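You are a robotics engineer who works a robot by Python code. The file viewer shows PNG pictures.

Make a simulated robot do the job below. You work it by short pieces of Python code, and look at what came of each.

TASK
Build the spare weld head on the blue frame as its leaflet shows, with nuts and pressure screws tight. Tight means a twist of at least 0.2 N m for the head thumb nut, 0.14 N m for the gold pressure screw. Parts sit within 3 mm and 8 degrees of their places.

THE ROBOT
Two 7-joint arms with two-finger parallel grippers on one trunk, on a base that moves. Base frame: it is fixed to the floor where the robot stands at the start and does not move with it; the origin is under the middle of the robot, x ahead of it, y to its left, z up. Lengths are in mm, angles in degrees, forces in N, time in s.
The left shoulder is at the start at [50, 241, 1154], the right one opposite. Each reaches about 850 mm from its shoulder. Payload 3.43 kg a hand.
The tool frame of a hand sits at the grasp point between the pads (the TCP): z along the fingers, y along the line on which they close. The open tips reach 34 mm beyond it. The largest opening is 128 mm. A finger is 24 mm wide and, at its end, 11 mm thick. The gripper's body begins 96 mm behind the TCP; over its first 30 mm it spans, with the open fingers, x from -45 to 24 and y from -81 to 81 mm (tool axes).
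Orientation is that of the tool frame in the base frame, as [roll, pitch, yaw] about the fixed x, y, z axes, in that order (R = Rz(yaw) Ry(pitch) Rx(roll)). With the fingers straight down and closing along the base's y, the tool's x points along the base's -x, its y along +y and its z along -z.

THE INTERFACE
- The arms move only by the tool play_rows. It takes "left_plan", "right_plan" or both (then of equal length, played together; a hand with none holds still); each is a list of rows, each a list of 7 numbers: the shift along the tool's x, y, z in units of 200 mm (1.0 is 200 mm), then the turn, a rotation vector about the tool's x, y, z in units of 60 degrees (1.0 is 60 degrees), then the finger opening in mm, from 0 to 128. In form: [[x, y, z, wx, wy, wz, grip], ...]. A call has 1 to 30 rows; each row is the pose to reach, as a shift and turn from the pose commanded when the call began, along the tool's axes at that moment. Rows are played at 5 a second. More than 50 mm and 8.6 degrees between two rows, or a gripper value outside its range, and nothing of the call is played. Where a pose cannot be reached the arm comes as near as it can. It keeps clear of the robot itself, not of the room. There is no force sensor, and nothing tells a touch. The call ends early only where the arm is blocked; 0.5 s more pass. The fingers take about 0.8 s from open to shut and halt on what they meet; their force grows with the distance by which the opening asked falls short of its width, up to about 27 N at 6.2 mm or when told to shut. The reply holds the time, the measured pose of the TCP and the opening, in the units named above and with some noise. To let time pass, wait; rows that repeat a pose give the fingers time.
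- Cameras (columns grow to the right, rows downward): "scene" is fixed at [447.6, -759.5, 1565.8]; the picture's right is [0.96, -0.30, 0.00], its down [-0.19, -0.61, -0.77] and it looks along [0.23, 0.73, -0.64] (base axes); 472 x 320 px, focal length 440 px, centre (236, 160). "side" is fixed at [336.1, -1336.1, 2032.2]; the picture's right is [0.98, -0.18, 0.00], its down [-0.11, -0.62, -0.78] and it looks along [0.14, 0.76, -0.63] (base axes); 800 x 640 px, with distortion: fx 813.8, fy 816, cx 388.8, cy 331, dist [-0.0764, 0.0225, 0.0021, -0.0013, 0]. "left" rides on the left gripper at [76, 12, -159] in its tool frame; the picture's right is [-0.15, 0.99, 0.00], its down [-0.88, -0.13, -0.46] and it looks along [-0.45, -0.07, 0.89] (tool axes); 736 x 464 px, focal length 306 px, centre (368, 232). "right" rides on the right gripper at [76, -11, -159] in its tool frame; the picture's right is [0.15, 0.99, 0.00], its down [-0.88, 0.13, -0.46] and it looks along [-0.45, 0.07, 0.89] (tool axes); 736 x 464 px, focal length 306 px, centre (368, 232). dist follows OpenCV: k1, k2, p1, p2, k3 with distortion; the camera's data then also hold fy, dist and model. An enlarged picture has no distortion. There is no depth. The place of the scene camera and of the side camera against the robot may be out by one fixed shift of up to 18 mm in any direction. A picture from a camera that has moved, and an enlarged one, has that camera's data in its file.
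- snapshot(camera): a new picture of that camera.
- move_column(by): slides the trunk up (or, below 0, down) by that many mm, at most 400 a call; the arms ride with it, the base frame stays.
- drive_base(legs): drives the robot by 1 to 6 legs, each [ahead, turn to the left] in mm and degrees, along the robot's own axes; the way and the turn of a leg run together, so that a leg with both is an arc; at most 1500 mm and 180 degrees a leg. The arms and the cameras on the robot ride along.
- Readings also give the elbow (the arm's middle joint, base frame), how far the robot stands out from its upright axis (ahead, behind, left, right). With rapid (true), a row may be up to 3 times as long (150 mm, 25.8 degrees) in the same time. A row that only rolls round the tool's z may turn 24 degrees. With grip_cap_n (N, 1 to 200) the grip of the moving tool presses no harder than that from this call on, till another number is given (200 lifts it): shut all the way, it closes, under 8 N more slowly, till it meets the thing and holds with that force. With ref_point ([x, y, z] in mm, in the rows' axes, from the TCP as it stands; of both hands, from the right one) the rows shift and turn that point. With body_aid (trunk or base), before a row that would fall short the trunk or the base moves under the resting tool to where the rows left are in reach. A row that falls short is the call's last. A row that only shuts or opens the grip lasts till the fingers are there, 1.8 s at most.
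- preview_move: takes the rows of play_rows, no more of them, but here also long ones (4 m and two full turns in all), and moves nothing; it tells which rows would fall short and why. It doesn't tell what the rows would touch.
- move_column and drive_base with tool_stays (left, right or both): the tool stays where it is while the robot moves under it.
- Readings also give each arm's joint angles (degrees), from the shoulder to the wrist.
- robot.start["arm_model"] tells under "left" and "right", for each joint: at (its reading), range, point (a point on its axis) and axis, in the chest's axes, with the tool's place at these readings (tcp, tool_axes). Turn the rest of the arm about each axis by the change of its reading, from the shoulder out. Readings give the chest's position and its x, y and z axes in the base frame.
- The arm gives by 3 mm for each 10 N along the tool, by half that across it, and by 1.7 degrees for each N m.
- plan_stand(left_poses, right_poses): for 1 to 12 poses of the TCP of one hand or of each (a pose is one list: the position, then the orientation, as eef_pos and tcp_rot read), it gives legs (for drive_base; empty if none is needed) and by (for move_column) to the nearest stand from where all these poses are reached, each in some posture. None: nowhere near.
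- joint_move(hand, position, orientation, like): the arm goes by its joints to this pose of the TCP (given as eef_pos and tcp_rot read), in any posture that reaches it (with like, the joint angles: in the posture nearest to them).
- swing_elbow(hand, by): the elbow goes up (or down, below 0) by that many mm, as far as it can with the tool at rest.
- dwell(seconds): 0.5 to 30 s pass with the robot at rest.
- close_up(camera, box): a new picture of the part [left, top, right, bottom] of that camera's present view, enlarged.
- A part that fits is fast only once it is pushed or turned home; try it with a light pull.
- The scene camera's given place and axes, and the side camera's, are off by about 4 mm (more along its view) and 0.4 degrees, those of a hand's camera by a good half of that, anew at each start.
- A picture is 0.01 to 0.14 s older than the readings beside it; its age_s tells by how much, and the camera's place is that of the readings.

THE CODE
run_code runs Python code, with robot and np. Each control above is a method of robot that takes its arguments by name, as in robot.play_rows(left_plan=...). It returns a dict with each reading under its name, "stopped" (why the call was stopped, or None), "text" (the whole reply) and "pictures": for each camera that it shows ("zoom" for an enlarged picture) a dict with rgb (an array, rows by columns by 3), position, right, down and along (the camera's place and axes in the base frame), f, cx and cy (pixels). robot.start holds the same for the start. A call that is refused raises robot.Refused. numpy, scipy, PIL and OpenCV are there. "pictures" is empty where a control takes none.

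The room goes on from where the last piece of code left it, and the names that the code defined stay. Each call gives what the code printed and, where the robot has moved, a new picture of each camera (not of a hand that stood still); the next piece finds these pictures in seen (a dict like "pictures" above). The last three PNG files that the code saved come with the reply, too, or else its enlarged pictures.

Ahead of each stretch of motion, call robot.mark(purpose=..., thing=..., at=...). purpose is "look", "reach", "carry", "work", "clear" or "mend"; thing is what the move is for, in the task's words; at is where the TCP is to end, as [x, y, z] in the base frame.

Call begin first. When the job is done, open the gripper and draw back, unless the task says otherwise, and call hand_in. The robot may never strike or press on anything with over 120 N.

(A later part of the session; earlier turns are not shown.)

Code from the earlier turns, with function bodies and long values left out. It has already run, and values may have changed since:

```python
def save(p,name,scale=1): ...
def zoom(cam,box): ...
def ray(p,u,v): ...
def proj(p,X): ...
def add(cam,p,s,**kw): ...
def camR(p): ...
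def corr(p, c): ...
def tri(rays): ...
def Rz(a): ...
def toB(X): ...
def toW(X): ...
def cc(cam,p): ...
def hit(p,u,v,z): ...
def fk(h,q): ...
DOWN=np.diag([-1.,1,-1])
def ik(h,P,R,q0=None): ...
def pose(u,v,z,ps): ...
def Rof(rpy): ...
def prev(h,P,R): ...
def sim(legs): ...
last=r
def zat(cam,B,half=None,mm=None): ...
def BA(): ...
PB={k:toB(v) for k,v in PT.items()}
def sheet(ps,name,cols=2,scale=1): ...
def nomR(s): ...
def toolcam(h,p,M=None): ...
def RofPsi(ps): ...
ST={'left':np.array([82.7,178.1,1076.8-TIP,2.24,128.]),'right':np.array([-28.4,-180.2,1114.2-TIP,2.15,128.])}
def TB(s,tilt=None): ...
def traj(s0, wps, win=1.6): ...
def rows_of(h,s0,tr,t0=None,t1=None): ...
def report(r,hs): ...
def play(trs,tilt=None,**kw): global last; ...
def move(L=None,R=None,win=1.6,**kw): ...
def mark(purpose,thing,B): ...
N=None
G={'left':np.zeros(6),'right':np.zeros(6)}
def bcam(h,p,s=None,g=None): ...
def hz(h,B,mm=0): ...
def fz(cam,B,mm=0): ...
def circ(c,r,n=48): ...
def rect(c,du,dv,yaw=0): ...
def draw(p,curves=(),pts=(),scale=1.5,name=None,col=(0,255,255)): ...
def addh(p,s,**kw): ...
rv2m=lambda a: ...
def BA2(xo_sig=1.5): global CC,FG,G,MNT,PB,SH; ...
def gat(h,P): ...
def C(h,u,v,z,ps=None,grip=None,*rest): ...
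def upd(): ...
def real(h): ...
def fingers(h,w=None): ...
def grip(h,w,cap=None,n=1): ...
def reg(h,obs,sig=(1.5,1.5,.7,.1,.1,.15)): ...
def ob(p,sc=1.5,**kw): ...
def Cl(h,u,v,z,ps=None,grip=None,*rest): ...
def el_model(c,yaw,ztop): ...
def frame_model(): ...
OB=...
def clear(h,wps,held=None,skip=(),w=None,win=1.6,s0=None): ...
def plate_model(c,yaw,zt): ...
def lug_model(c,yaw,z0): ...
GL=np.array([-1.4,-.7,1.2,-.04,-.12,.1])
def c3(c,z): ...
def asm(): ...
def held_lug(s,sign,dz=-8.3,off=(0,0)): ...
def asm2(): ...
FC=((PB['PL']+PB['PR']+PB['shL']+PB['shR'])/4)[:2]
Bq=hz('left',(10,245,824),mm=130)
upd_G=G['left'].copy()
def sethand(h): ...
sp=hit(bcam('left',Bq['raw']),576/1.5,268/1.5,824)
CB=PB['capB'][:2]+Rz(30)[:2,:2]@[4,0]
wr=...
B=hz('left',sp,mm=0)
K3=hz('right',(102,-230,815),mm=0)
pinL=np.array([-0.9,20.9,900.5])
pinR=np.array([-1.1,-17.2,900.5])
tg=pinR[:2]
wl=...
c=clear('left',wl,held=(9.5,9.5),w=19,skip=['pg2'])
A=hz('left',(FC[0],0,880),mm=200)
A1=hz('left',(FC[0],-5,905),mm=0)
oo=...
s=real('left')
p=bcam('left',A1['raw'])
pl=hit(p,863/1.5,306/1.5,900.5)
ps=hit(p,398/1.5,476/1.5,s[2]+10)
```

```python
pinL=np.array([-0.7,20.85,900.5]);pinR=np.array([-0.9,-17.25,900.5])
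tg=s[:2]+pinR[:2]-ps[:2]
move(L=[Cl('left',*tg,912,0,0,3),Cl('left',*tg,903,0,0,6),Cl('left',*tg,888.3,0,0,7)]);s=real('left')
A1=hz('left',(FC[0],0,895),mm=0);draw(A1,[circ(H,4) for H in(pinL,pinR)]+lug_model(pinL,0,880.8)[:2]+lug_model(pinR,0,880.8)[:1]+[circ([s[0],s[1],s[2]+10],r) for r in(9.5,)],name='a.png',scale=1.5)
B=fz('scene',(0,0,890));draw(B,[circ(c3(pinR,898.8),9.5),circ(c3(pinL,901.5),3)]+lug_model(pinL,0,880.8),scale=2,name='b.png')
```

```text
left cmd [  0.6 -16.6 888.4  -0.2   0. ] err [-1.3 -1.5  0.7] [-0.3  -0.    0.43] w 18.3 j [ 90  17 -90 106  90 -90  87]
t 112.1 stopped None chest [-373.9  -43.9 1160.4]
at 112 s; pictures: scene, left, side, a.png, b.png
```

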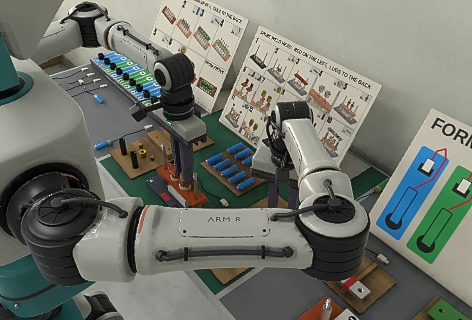

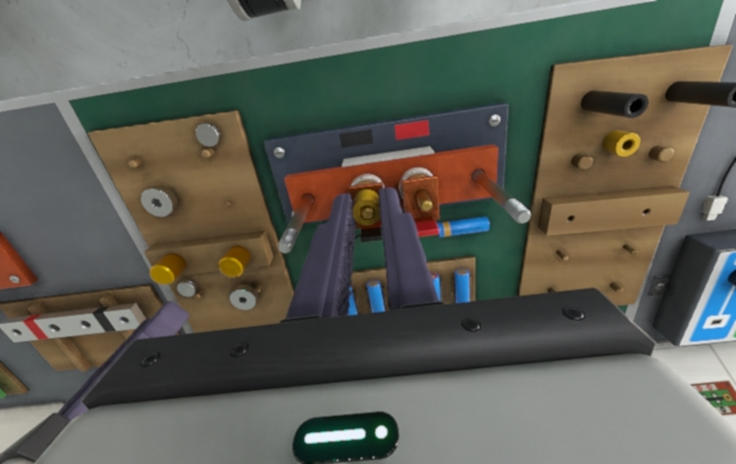

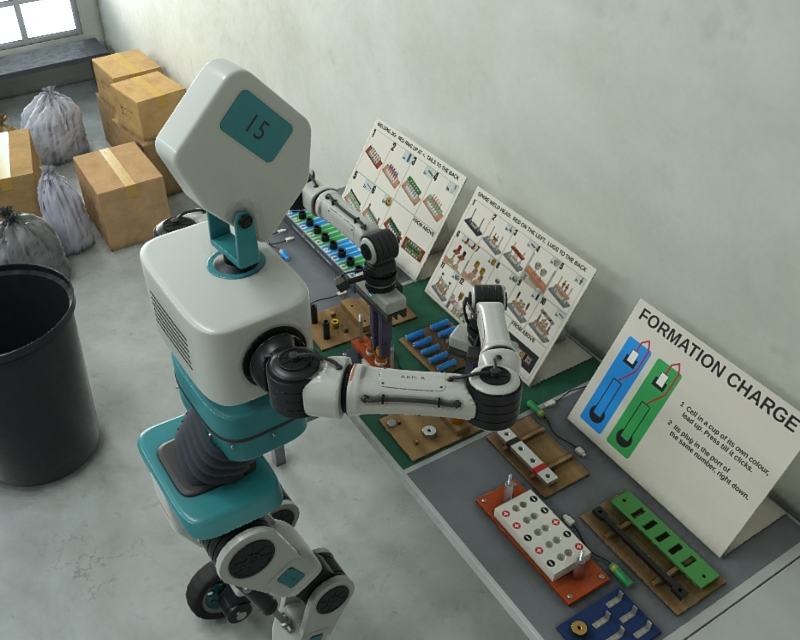

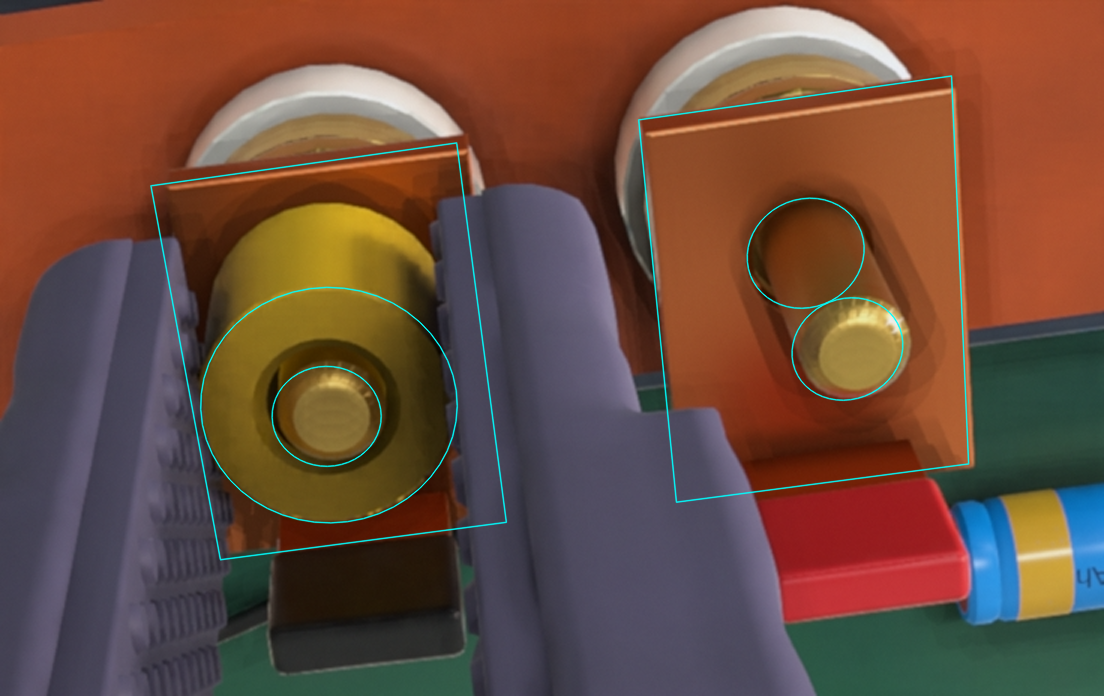

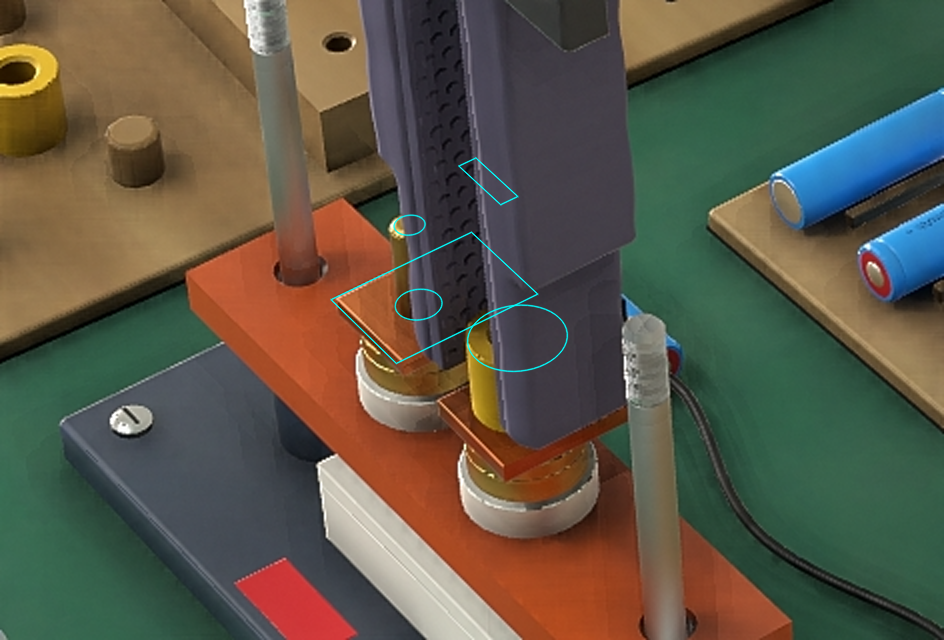

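```python
mark('clear','first yellow spring',(*tg,915))
grip('left',26)
OB['sprR']=(*pinR[:2],9.5,899)
P=(1.7,200.9)
mark('reach','second yellow spring',(*P,814))
wl=[(N,N,916,N,26,18),C('left',48,30,926,-8,27,40),C('left',40,130,905,-22,28,40),C('left',*P,868,-30,28,32),C('left',*P,814,-30,28,17)]
c=clear('left',wl,skip=['spB','sprR']);assert min(c.values(),default=99)>3
move(L=wl);grip('left',0,12);sethand('left');s=real('left');OB.pop('spB')
B=hz('left',(*P,824),mm=0);draw(B,[circ([s[0],s[1],824],r) for r in(9.5,5.4)],name='c.png')
assert 17<last['left_gripper_width']<20
G['left']=np.array([-1.25,-.7,.4,-.1,-.15,.15]);tg=pinL[:2]+[.2,.1]
wl=[(N,N,840,N,0,16),C('left',42,140,912,-15,0,40),Cl('left',46,50,928,-3,0,40),Cl('left',*tg,928,0,0,26),Cl('left',*tg,916,0,0,10)]
c=clear('left',wl,held=(9.5,9.5),w=19);assert min(c.values(),default=99)>3
mark('carry','second yellow spring onto the left plunger',(*tg,889))
move(L=wl);s=real('left')
A=hz('left',(FC[0],0,880),mm=200);draw(A,asm2()+[circ(H,4) for H in(pinL,pinR)]+lug_model(pinL,0,880.8)+lug_model(pinR,0,880.8),name='a.png',scale=2)
A1=hz('left',(FC[0],5,905),mm=0);draw(A1,[circ(H,4) for H in(pinL,pinR)]+lug_model(pinL,0,880.8)[:2]+lug_model(pinR,0,880.8)[:1]+[circ([s[0],s[1],s[2]+10],r) for r in(9.5,5.4)],name='b.png',scale=1.5)
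```

```text
left cmd [  0.6 -16.6 888.4  -0.2  26. ] err [-1.4 -1.4  0.7] [-0.1   0.1  -0.27] w 26.3 j [ 90  17 -90 106  90 -90  87]
t 112.9 stopped None chest [-373.9  -44.  1160.4]
rows 14 near {'postR': 13.2, 'pinR': 7.4, 'slB': 4.2, 'pg1': 6.5, 'pg2': 10.9, 'pinL': 7.9, 'flR': 12.7, 'flL': 12.7, 'tabL': 5.5, 'tabR': 5.0}
left cmd [  2.4 201.7 812.7 -30.   28. ] err [-0.3  0.   0.5] [-0.04  0.14  0.16] w 27.4 j [ 82  56 -95 119  80 -82  32]
t 116.2 stopped None chest [-374.7  -44.4 1158.3]
left cmd [  2.4 201.7 812.7 -30.    0. ] err [-0.4  0.   0.5] [0.05 0.09 0.16] w 18.2 j [ 82  56 -95 119  80 -82  32]
t 117.3 stopped None chest [-374.7  -44.3 1158.3]
rows 12 near {'postL': 12.2, 'slB': 8.0, 'pg1': 6.6, 'pinL': 5.5, 'tabL': 4.0, 'tabR': 13.5}
left cmd [  0.8  21.7 915.6  -0.2   0. ] err [-0.3 -0.8  0. ] [-0.2   0.   -0.09] w 18.2 j [ 92  24 -88 111  92 -92  84]
t 120.0 stopped None chest [-375.5  -45.2 1163.4]
at 120 s; pictures: scene, left, side, c.png, a.png, b.png
```

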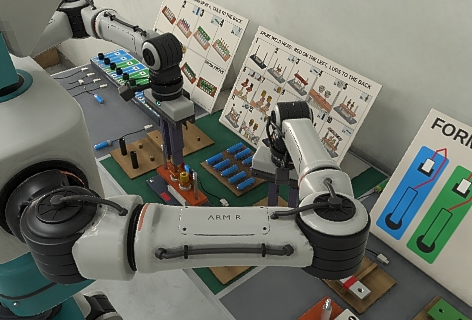

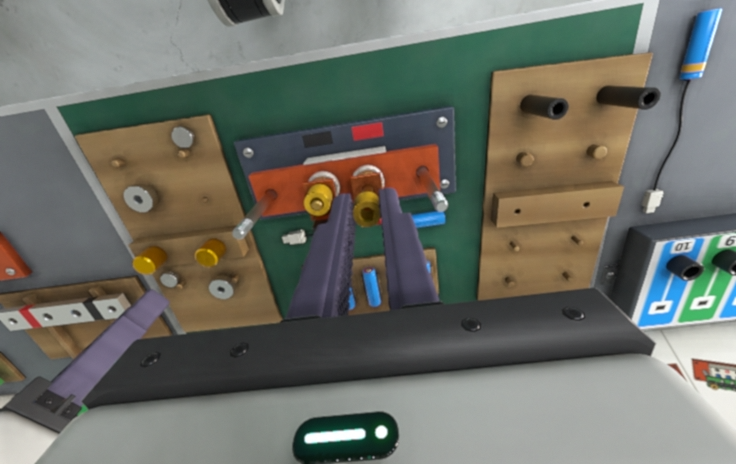

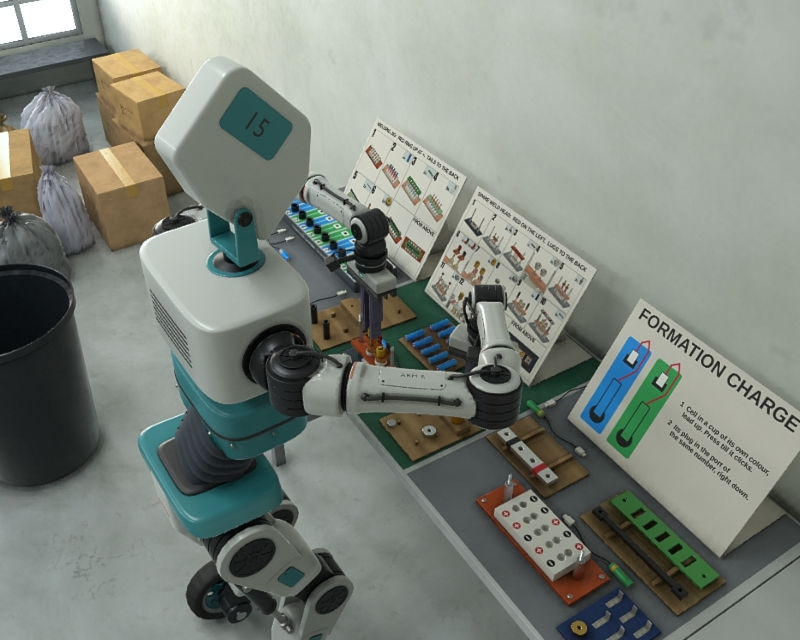

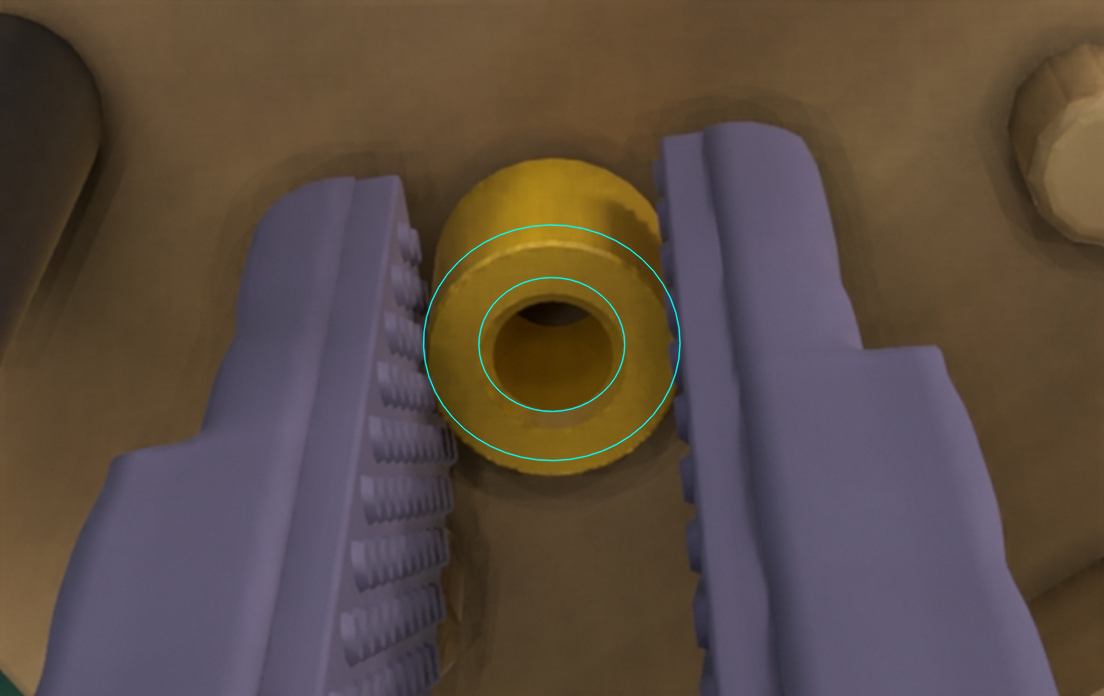

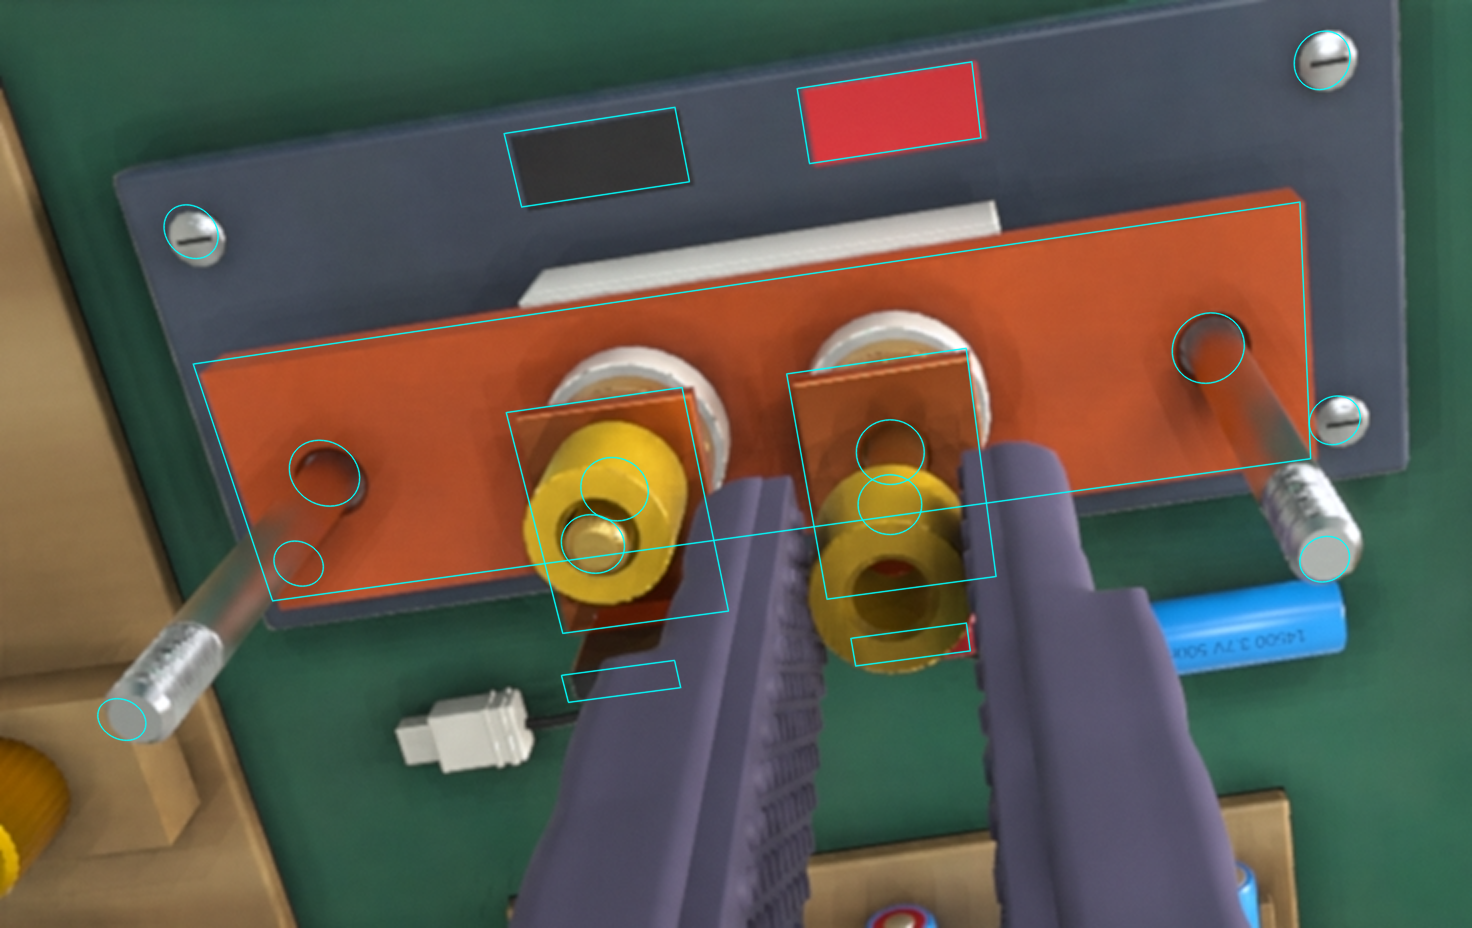

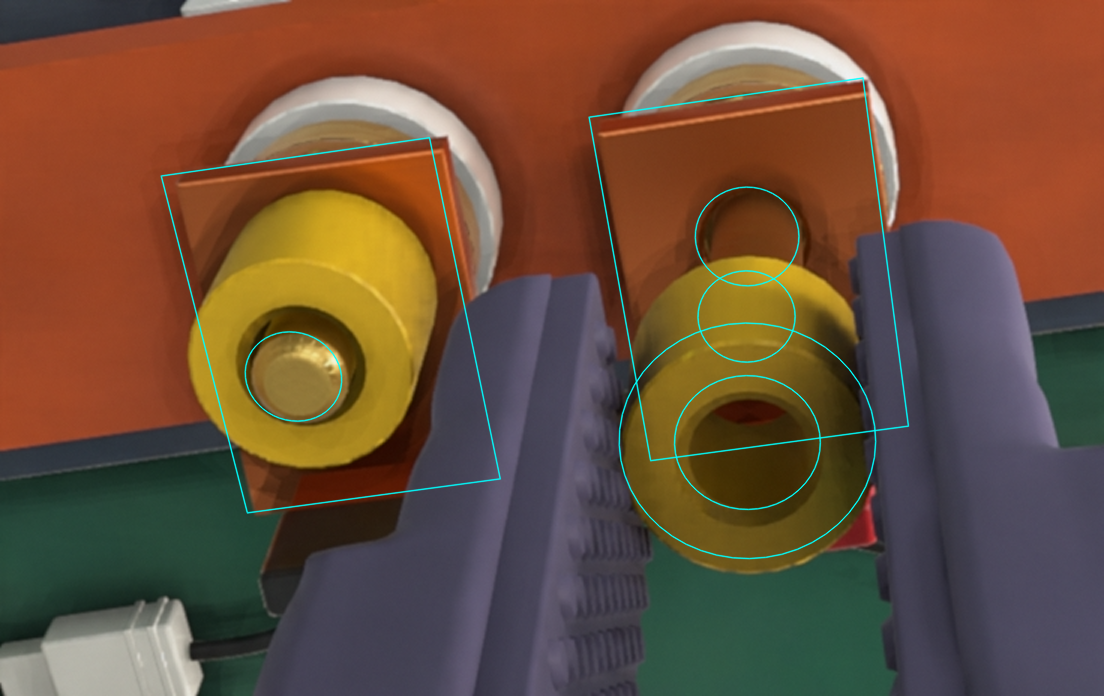

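```python
tg=s[:2]+[-1.3,0.2]
move(L=[Cl('left',*tg,912,0,0,3),Cl('left',*tg,903,0,0,6),Cl('left',*tg,888.3,0,0,7)]);s=real('left')
A1=hz('left',(FC[0],5,895),mm=0);draw(A1,[circ(H,4) for H in(pinL,pinR)]+lug_model(pinL,0,880.8)[:1]+lug_model(pinR,0,880.8)[:1],name='a.png',scale=1.5)
```

```text
left cmd [ -0.6  21.8 887.9  -0.2   0. ] err [-0.7  0.1 -1.1] [-0.2   0.   -0.09] w 18.2 j [ 89  24 -90 111  89 -90  84]
t 121.7 stopped None chest [-375.5  -45.2 1163.4]
at 122 s; pictures: scene, left, side, a.png
```

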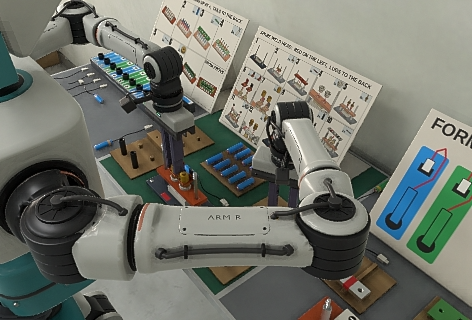

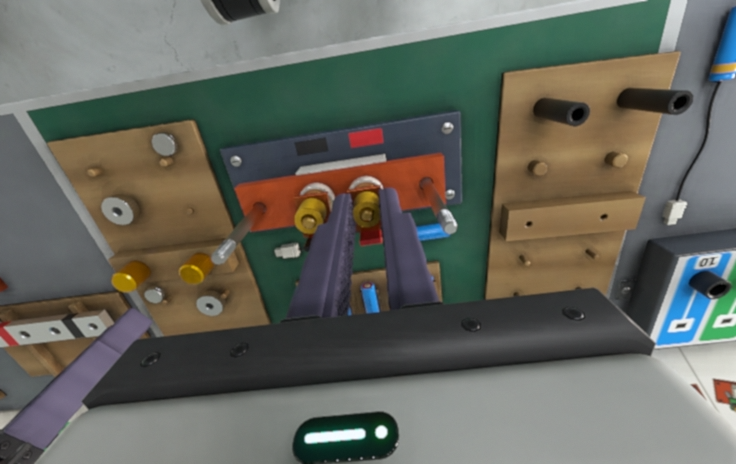

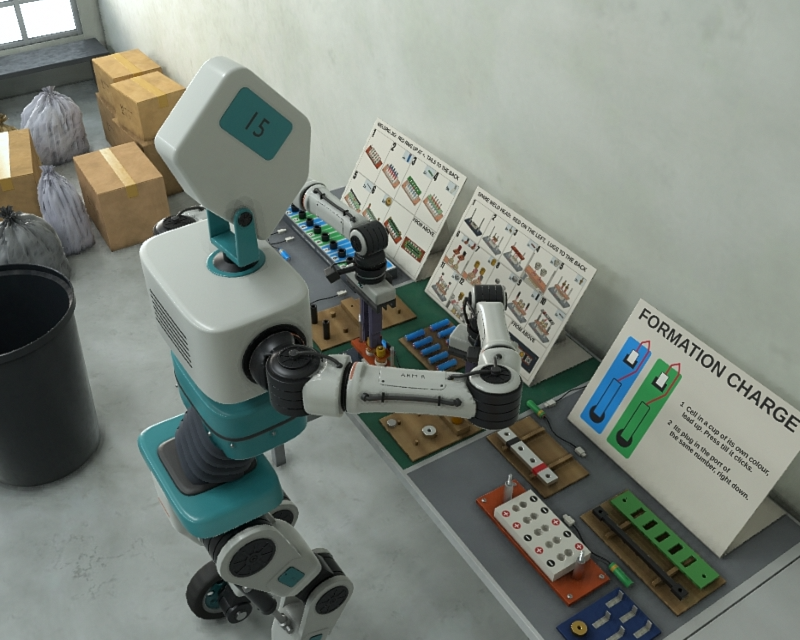

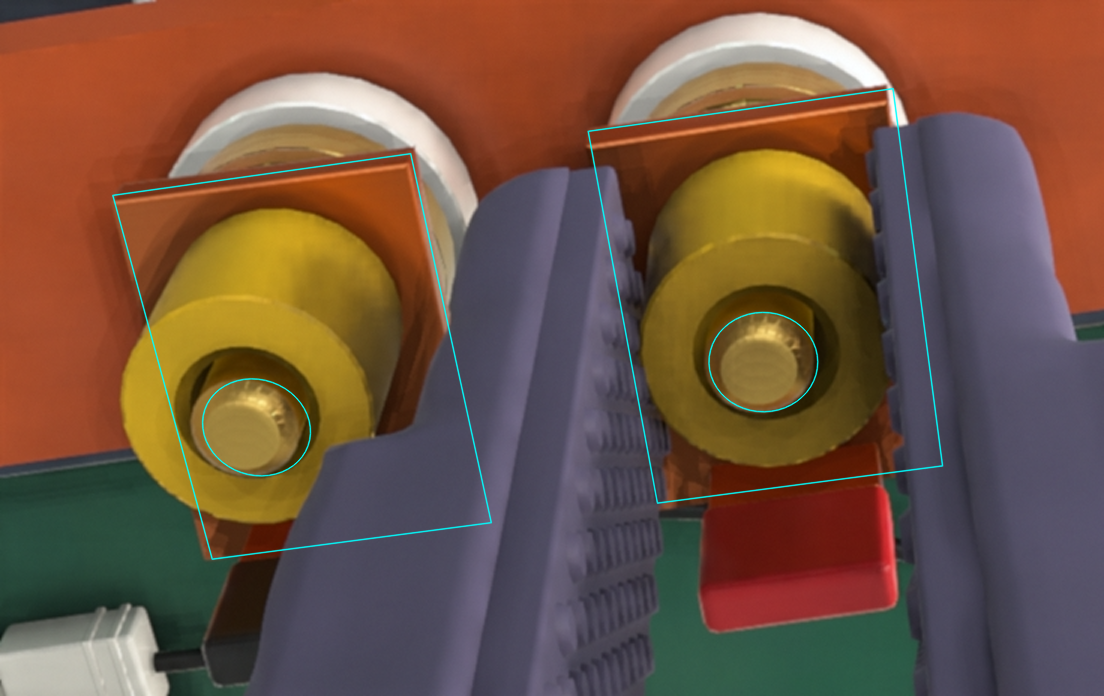

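```python
mark('clear','second yellow spring',(*tg,915))
grip('left',25)
OB['sprL']=(*pinL[:2],9.5,899)
SA=PB['slA'][:2]
wl=[(N,N,916,N,25,18),C('left',45,55,928,0,25,40),C('left',30,140,915,0,25,40),C('left',*SA,895,0,25,35),C('left',*SA,878,0,25,14)]
c=clear('left',wl,skip=['sprL']);assert min(c.values(),default=99)>3
wr=[C('right',*CB,828,30,25,16),C('right',*CB,808.4,30,25,10)]
c=clear('right',wr,skip=['capB']);assert min(c.values(),default=99)>2
mark('reach','first grey cap',(*CB,808))
move(L=wl,R=wr);grip('right',0,12);sethand('right');sethand('left');s=real('right');OB.pop('capB')
def held_c(h,off,dz,rs):
    s=real(h);c=s[:2]+(Rz(s[3])@DOWN)[:2,:2]@np.array(off);return [circ([c[0],c[1],s[2]+dz],r) for r in rs]
K3=hz('right',(100,-232,815),mm=0);draw(K3,held_c('right',(3.3,0),6,[9.5])+[circ(PB['pg7'],3)]+fingers('right',last['right_gripper_width']),name='a.png')
B=hz('left',(*SA,856),mm=0);draw(B,[circ(PB['slA'],r) for r in(7.5,5.4)],name='b.png')
Bs=fz('scene',(0,0,890));draw(Bs,[circ(c3(H,898.8),9.5) for H in(pinL,pinR)]+[circ(c3(H,901.5),3) for H in(pinL,pinR)],scale=2,name='c.png')
```

```text
left cmd [ -0.6  21.8 887.9  -0.2  25. ] err [-0.8  0.2 -1.2] [-0.2   0.   -0.09] w 25.0 j [ 89  24 -90 111  89 -90  84]
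t 123.0 stopped None chest [-375.5  -45.2 1163.4]
rows 12 near {'postL': 3.8, 'pinR': 10.7, 'pinL': 6.7, 'flR': 12.1, 'flL': 12.1, 'tabL': 5.0, 'tabR': 7.9, 'sprR': 4.8}
rows 6 near {'scB': 9.8, 'pg7': 5.3}
left cmd [-31.8 244.2 876.8  -0.   25. ] err [ 0.9  2.4 -0.5] [-0.1   0.1   0.16] w 25.0 j [ 86  68 -89 127  87 -88  57]
right cmd [ 103.8 -232.8  808.3   30.    25. ] err [-0.3 -1.  -1. ] [0.22 0.01 0.13] w 25.4 j [  86   43 -100   98  -95   78 -152]
t 125.9 stopped None chest [-374.8  -44.9 1163.3]
right cmd [ 103.8 -232.8  808.3   30.     0. ] err [-0.3 -1.  -1. ] [0.22 0.01 0.13] w 18.2 j [  86   43 -100   98  -95   78 -152]
t 126.8 stopped None chest [-374.8  -44.9 1163.3]
at 127 s; pictures: scene, right, left, side, a.png, b.png, c.png
```

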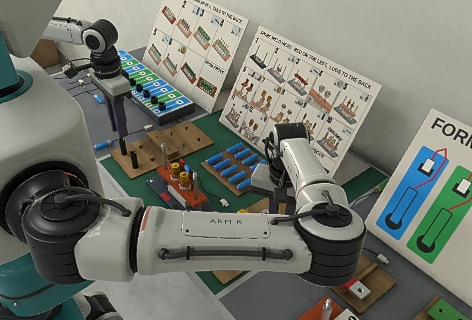

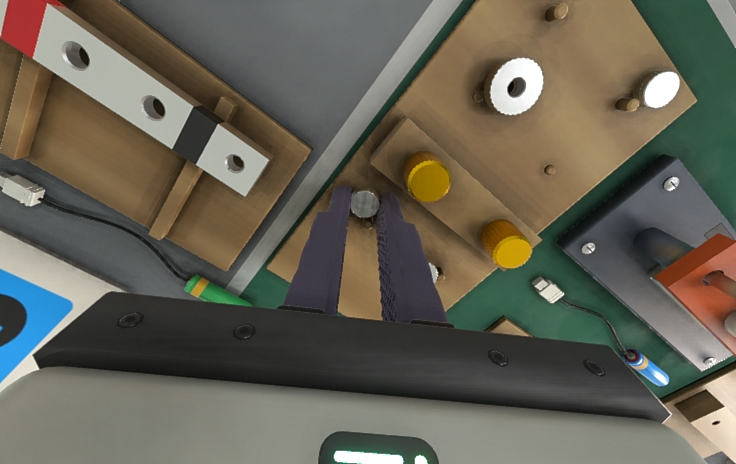

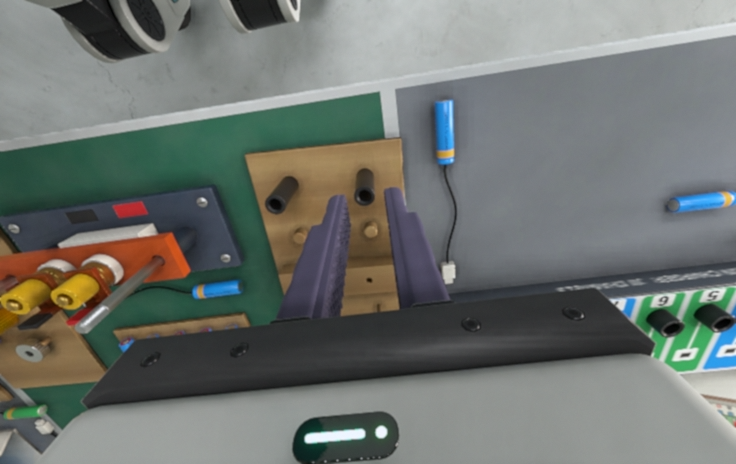

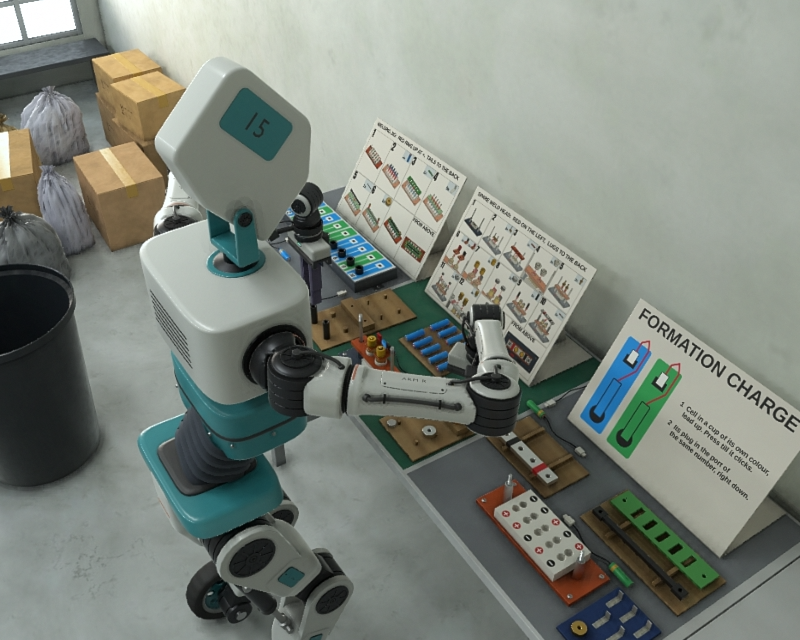

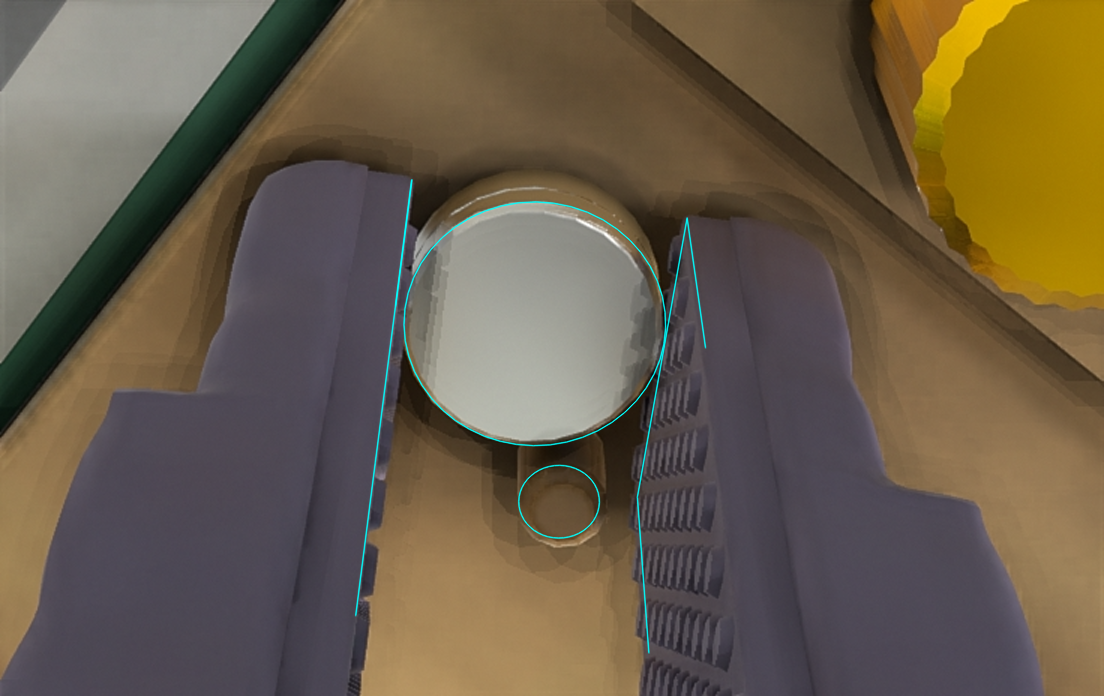

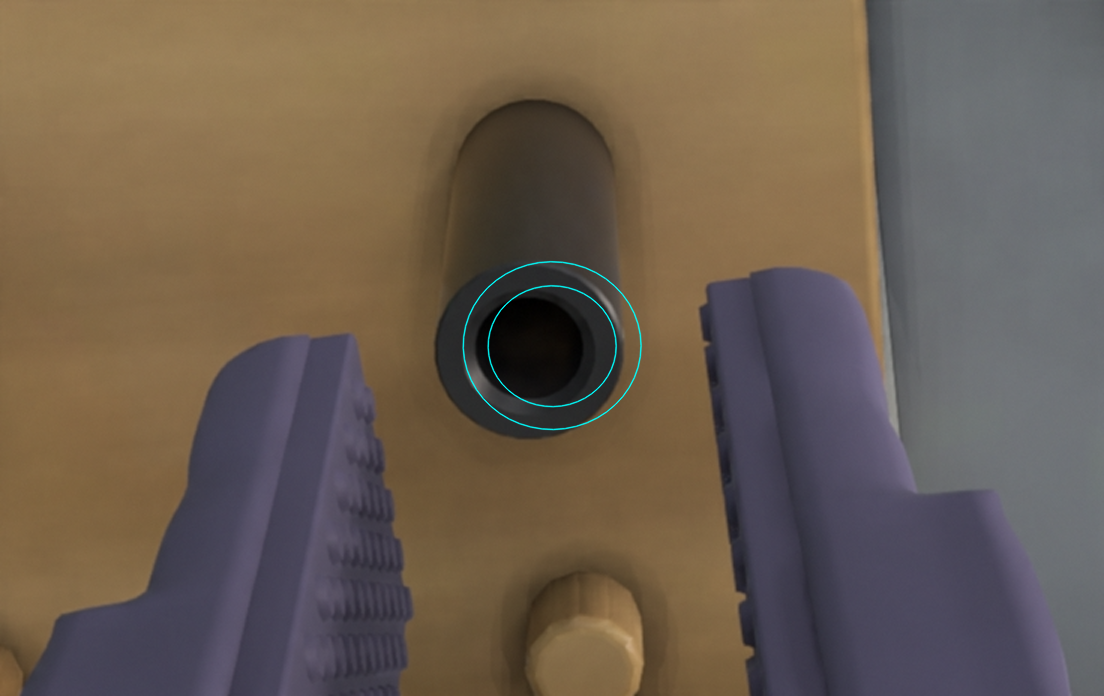

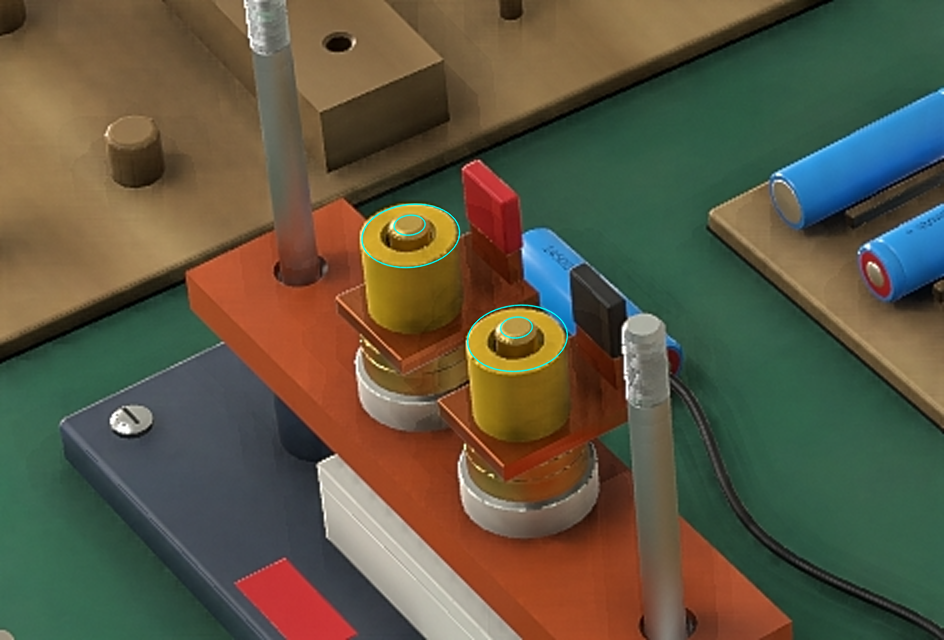

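```python
G['right']=np.array([-1.2,.5,0,0,.03,-.1]);tg=pinL[:2]+[3.3,0]
wr=[(N,N,830,N,0,16),C('right',90,-130,900,18,0,40),Cl('right',55,-10,926,3,0,40),Cl('right',*tg,926,0,0,26),Cl('right',*tg,912,0,0,10)]
c=clear('right',wr,held=(13,2.5),w=19,skip=['pg7']);assert min(c.values(),default=99)>3
mark('carry','first grey cap onto the left spring',(*tg,900))
move(R=wr);s=real('right')
A=hz('right',(FC[0],0,880),mm=200);draw(A,asm2()+[circ(H,4) for H in(pinL,pinR)]+lug_model(pinL,0,880.8)[:1]+lug_model(pinR,0,880.8)[:1],name='a.png',scale=2)
A1=hz('right',(FC[0],8,905),mm=0);draw(A1,[circ(H,4) for H in(pinR,)]+[circ(c3(H,898.4),9.5) for H in(pinL,pinR)]+lug_model(pinL,0,880.8)[:1]+held_c('right',(3.3,0),6,[9.5]),name='b.png',scale=1.5)
```

```text
rows 14 near {'pinR': 13.6, 'nutB': 13.8, 'scA': 14.5, 'scB': 10.1, 'pinL': 7.6, 'tabL': 6.1, 'tabR': 9.9, 'sprR': 13.1, 'sprL': 10.6}
right cmd [  3.8  20.4 912.    0.1   0. ] err [ 0.4 -0.1  1.2] [-0.1  -0.2  -0.14] w 18.2 j [ 96   5 -92  95 -84  88 -88]
t 130.3 stopped None chest [-374.9  -44.7 1162.8]
at 130 s; pictures: scene, right, side, a.png, b.png
```

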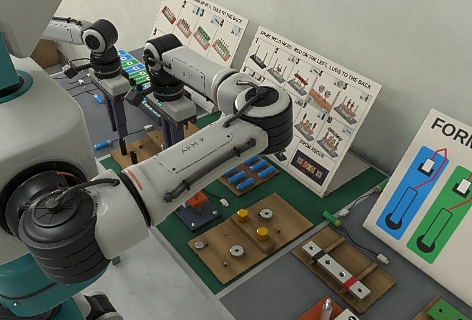

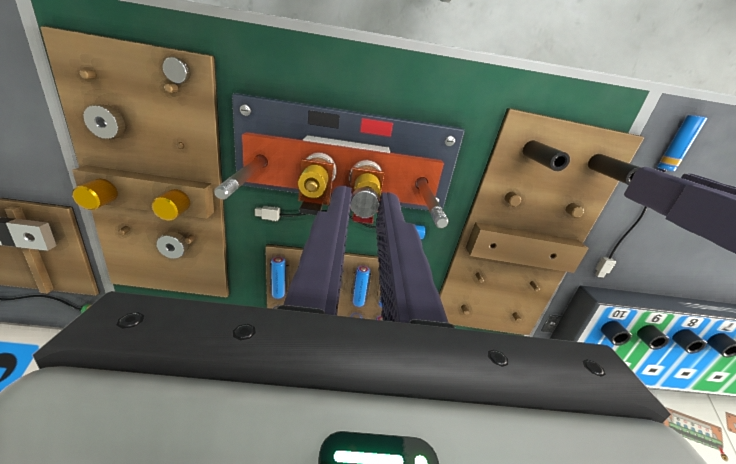

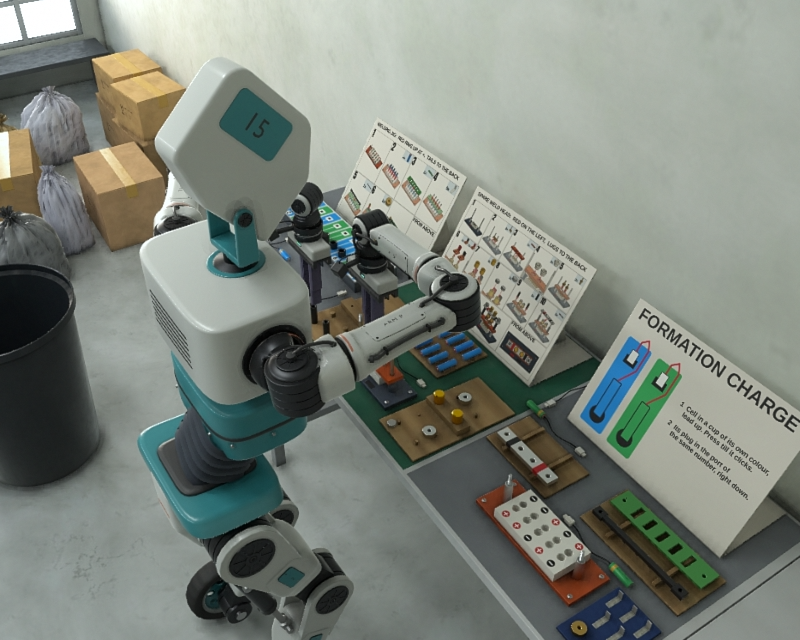

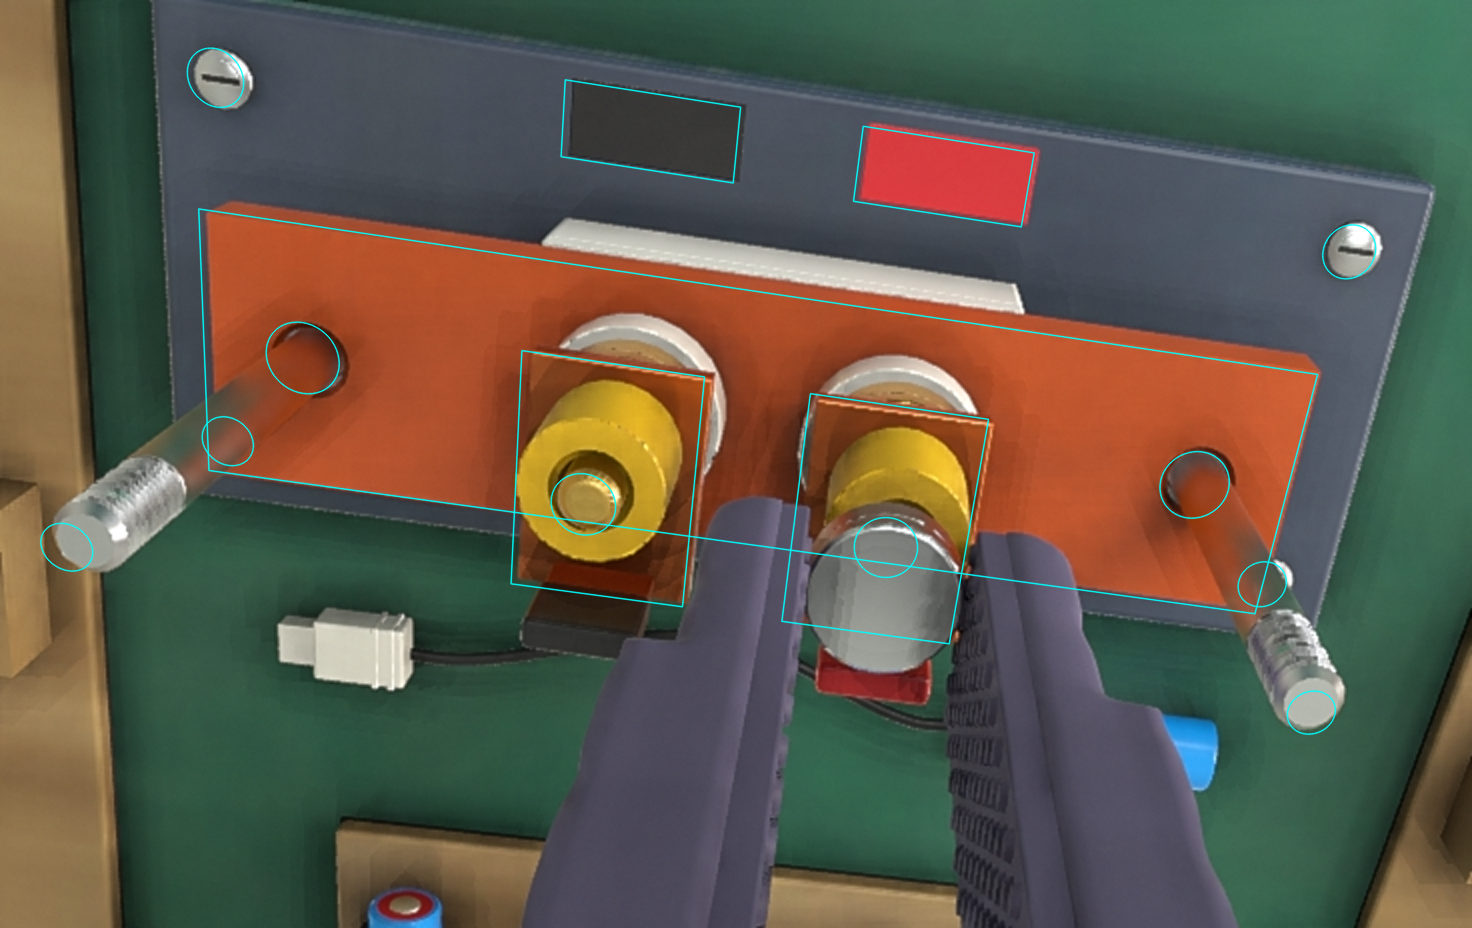

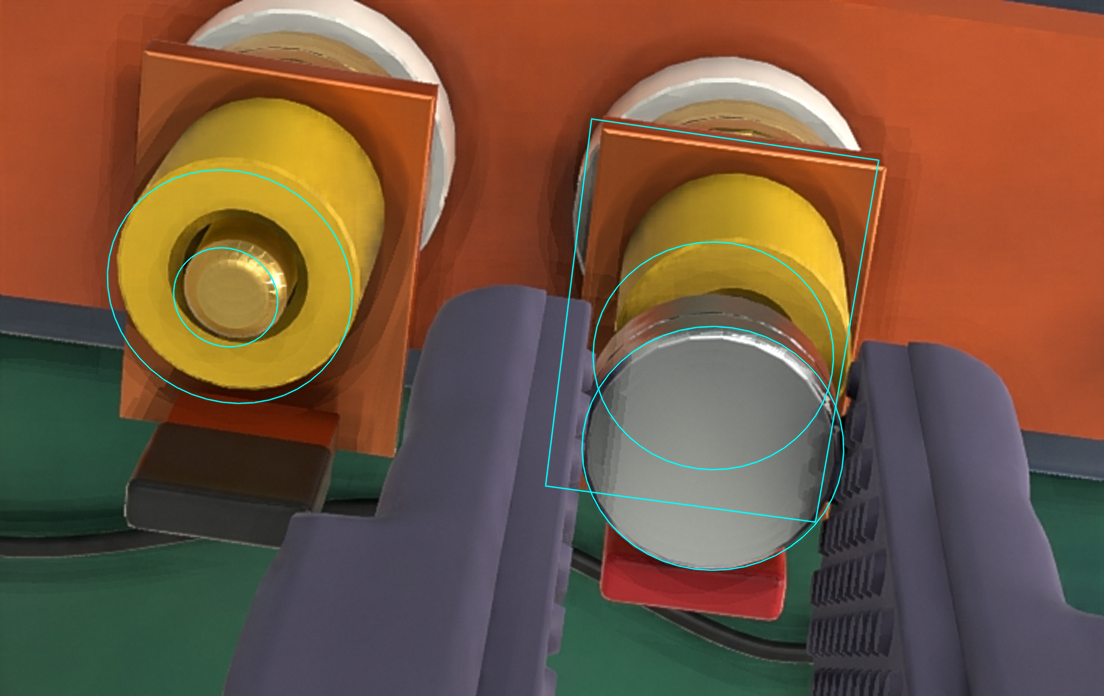

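```python
oo=dict(sFR=(223,79),sFL=(1355,251),PR=(82,541),PL=(1314,707),rFR=(869,124),rFL=(1040,149),rBR=(860,201),kFR=(572,79),kBR=(567,157))
addh(A,2,**oo)
reg('right',ob(A,2,**oo),sig=(1.5,1.5,1.2,.1,.1,.15));s=real('right')
p=bcam('right',A1['raw']);print('pinR',hit(p,236/1.5,289/1.5,900.5),'sprR',hit(p,238/1.5,273/1.5,898.3),'sprL',hit(p,732/1.5,359/1.5,898.3))
pc=hit(p,712/1.5,449/1.5,s[2]+6.3);print('cap',pc,s)
```

```text
G [-1.   -0.22  0.45 -0.04 -0.07 -0.09] (model [-1.2   0.68  0.14  0.01 -0.01 -0.02] ) rms px 1.4210132729039686 real [  2.8   20.13 912.45   0.01]
pinR [ -1.32 -17.3  900.5 ] sprR [ -1.86 -17.53 898.3 ] sprL [ -0.41  21.62 898.3 ]
cap [ -0.77  20.03 918.75] [  2.8   20.13 912.45   0.01]
at 130 s; pictures: none, as the robot has not moved
```

```python
tg=s[:2]+np.array([-0.75,21.1])-pc[:2]
move(R=[Cl('right',*tg,908,0,0,4),Cl('right',*tg,899.3,0,0,5)]);s=real('right')
A1=hz('right',(FC[0],8,900),mm=0);draw(A1,[circ(H,4) for H in(pinR,)]+[circ(c3(H,898.4),9.5) for H in(pinR,)]+lug_model(pinL,0,880.8)[:1]+held_c('right',(3.55,-.1),6.3,[9.5]),name='b.png',scale=1.5)
Bq=hz('left',(0,21,900),mm=0);draw(Bq,[circ(c3(pinL,906.8),9.5),circ(c3(pinL,898.3),9.5)],name='c.png')
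```

```text
right cmd [  3.8  21.4 898.8   0.1   0. ] err [-0.1 -0.6  0.8] [ 0.1   0.2  -0.04] w 18.2 j [ 95   5 -94  95 -85  86 -88]
t 131.5 stopped None chest [-374.8  -44.8 1162.8]
at 131 s; pictures: scene, right, side, b.png, c.png
```

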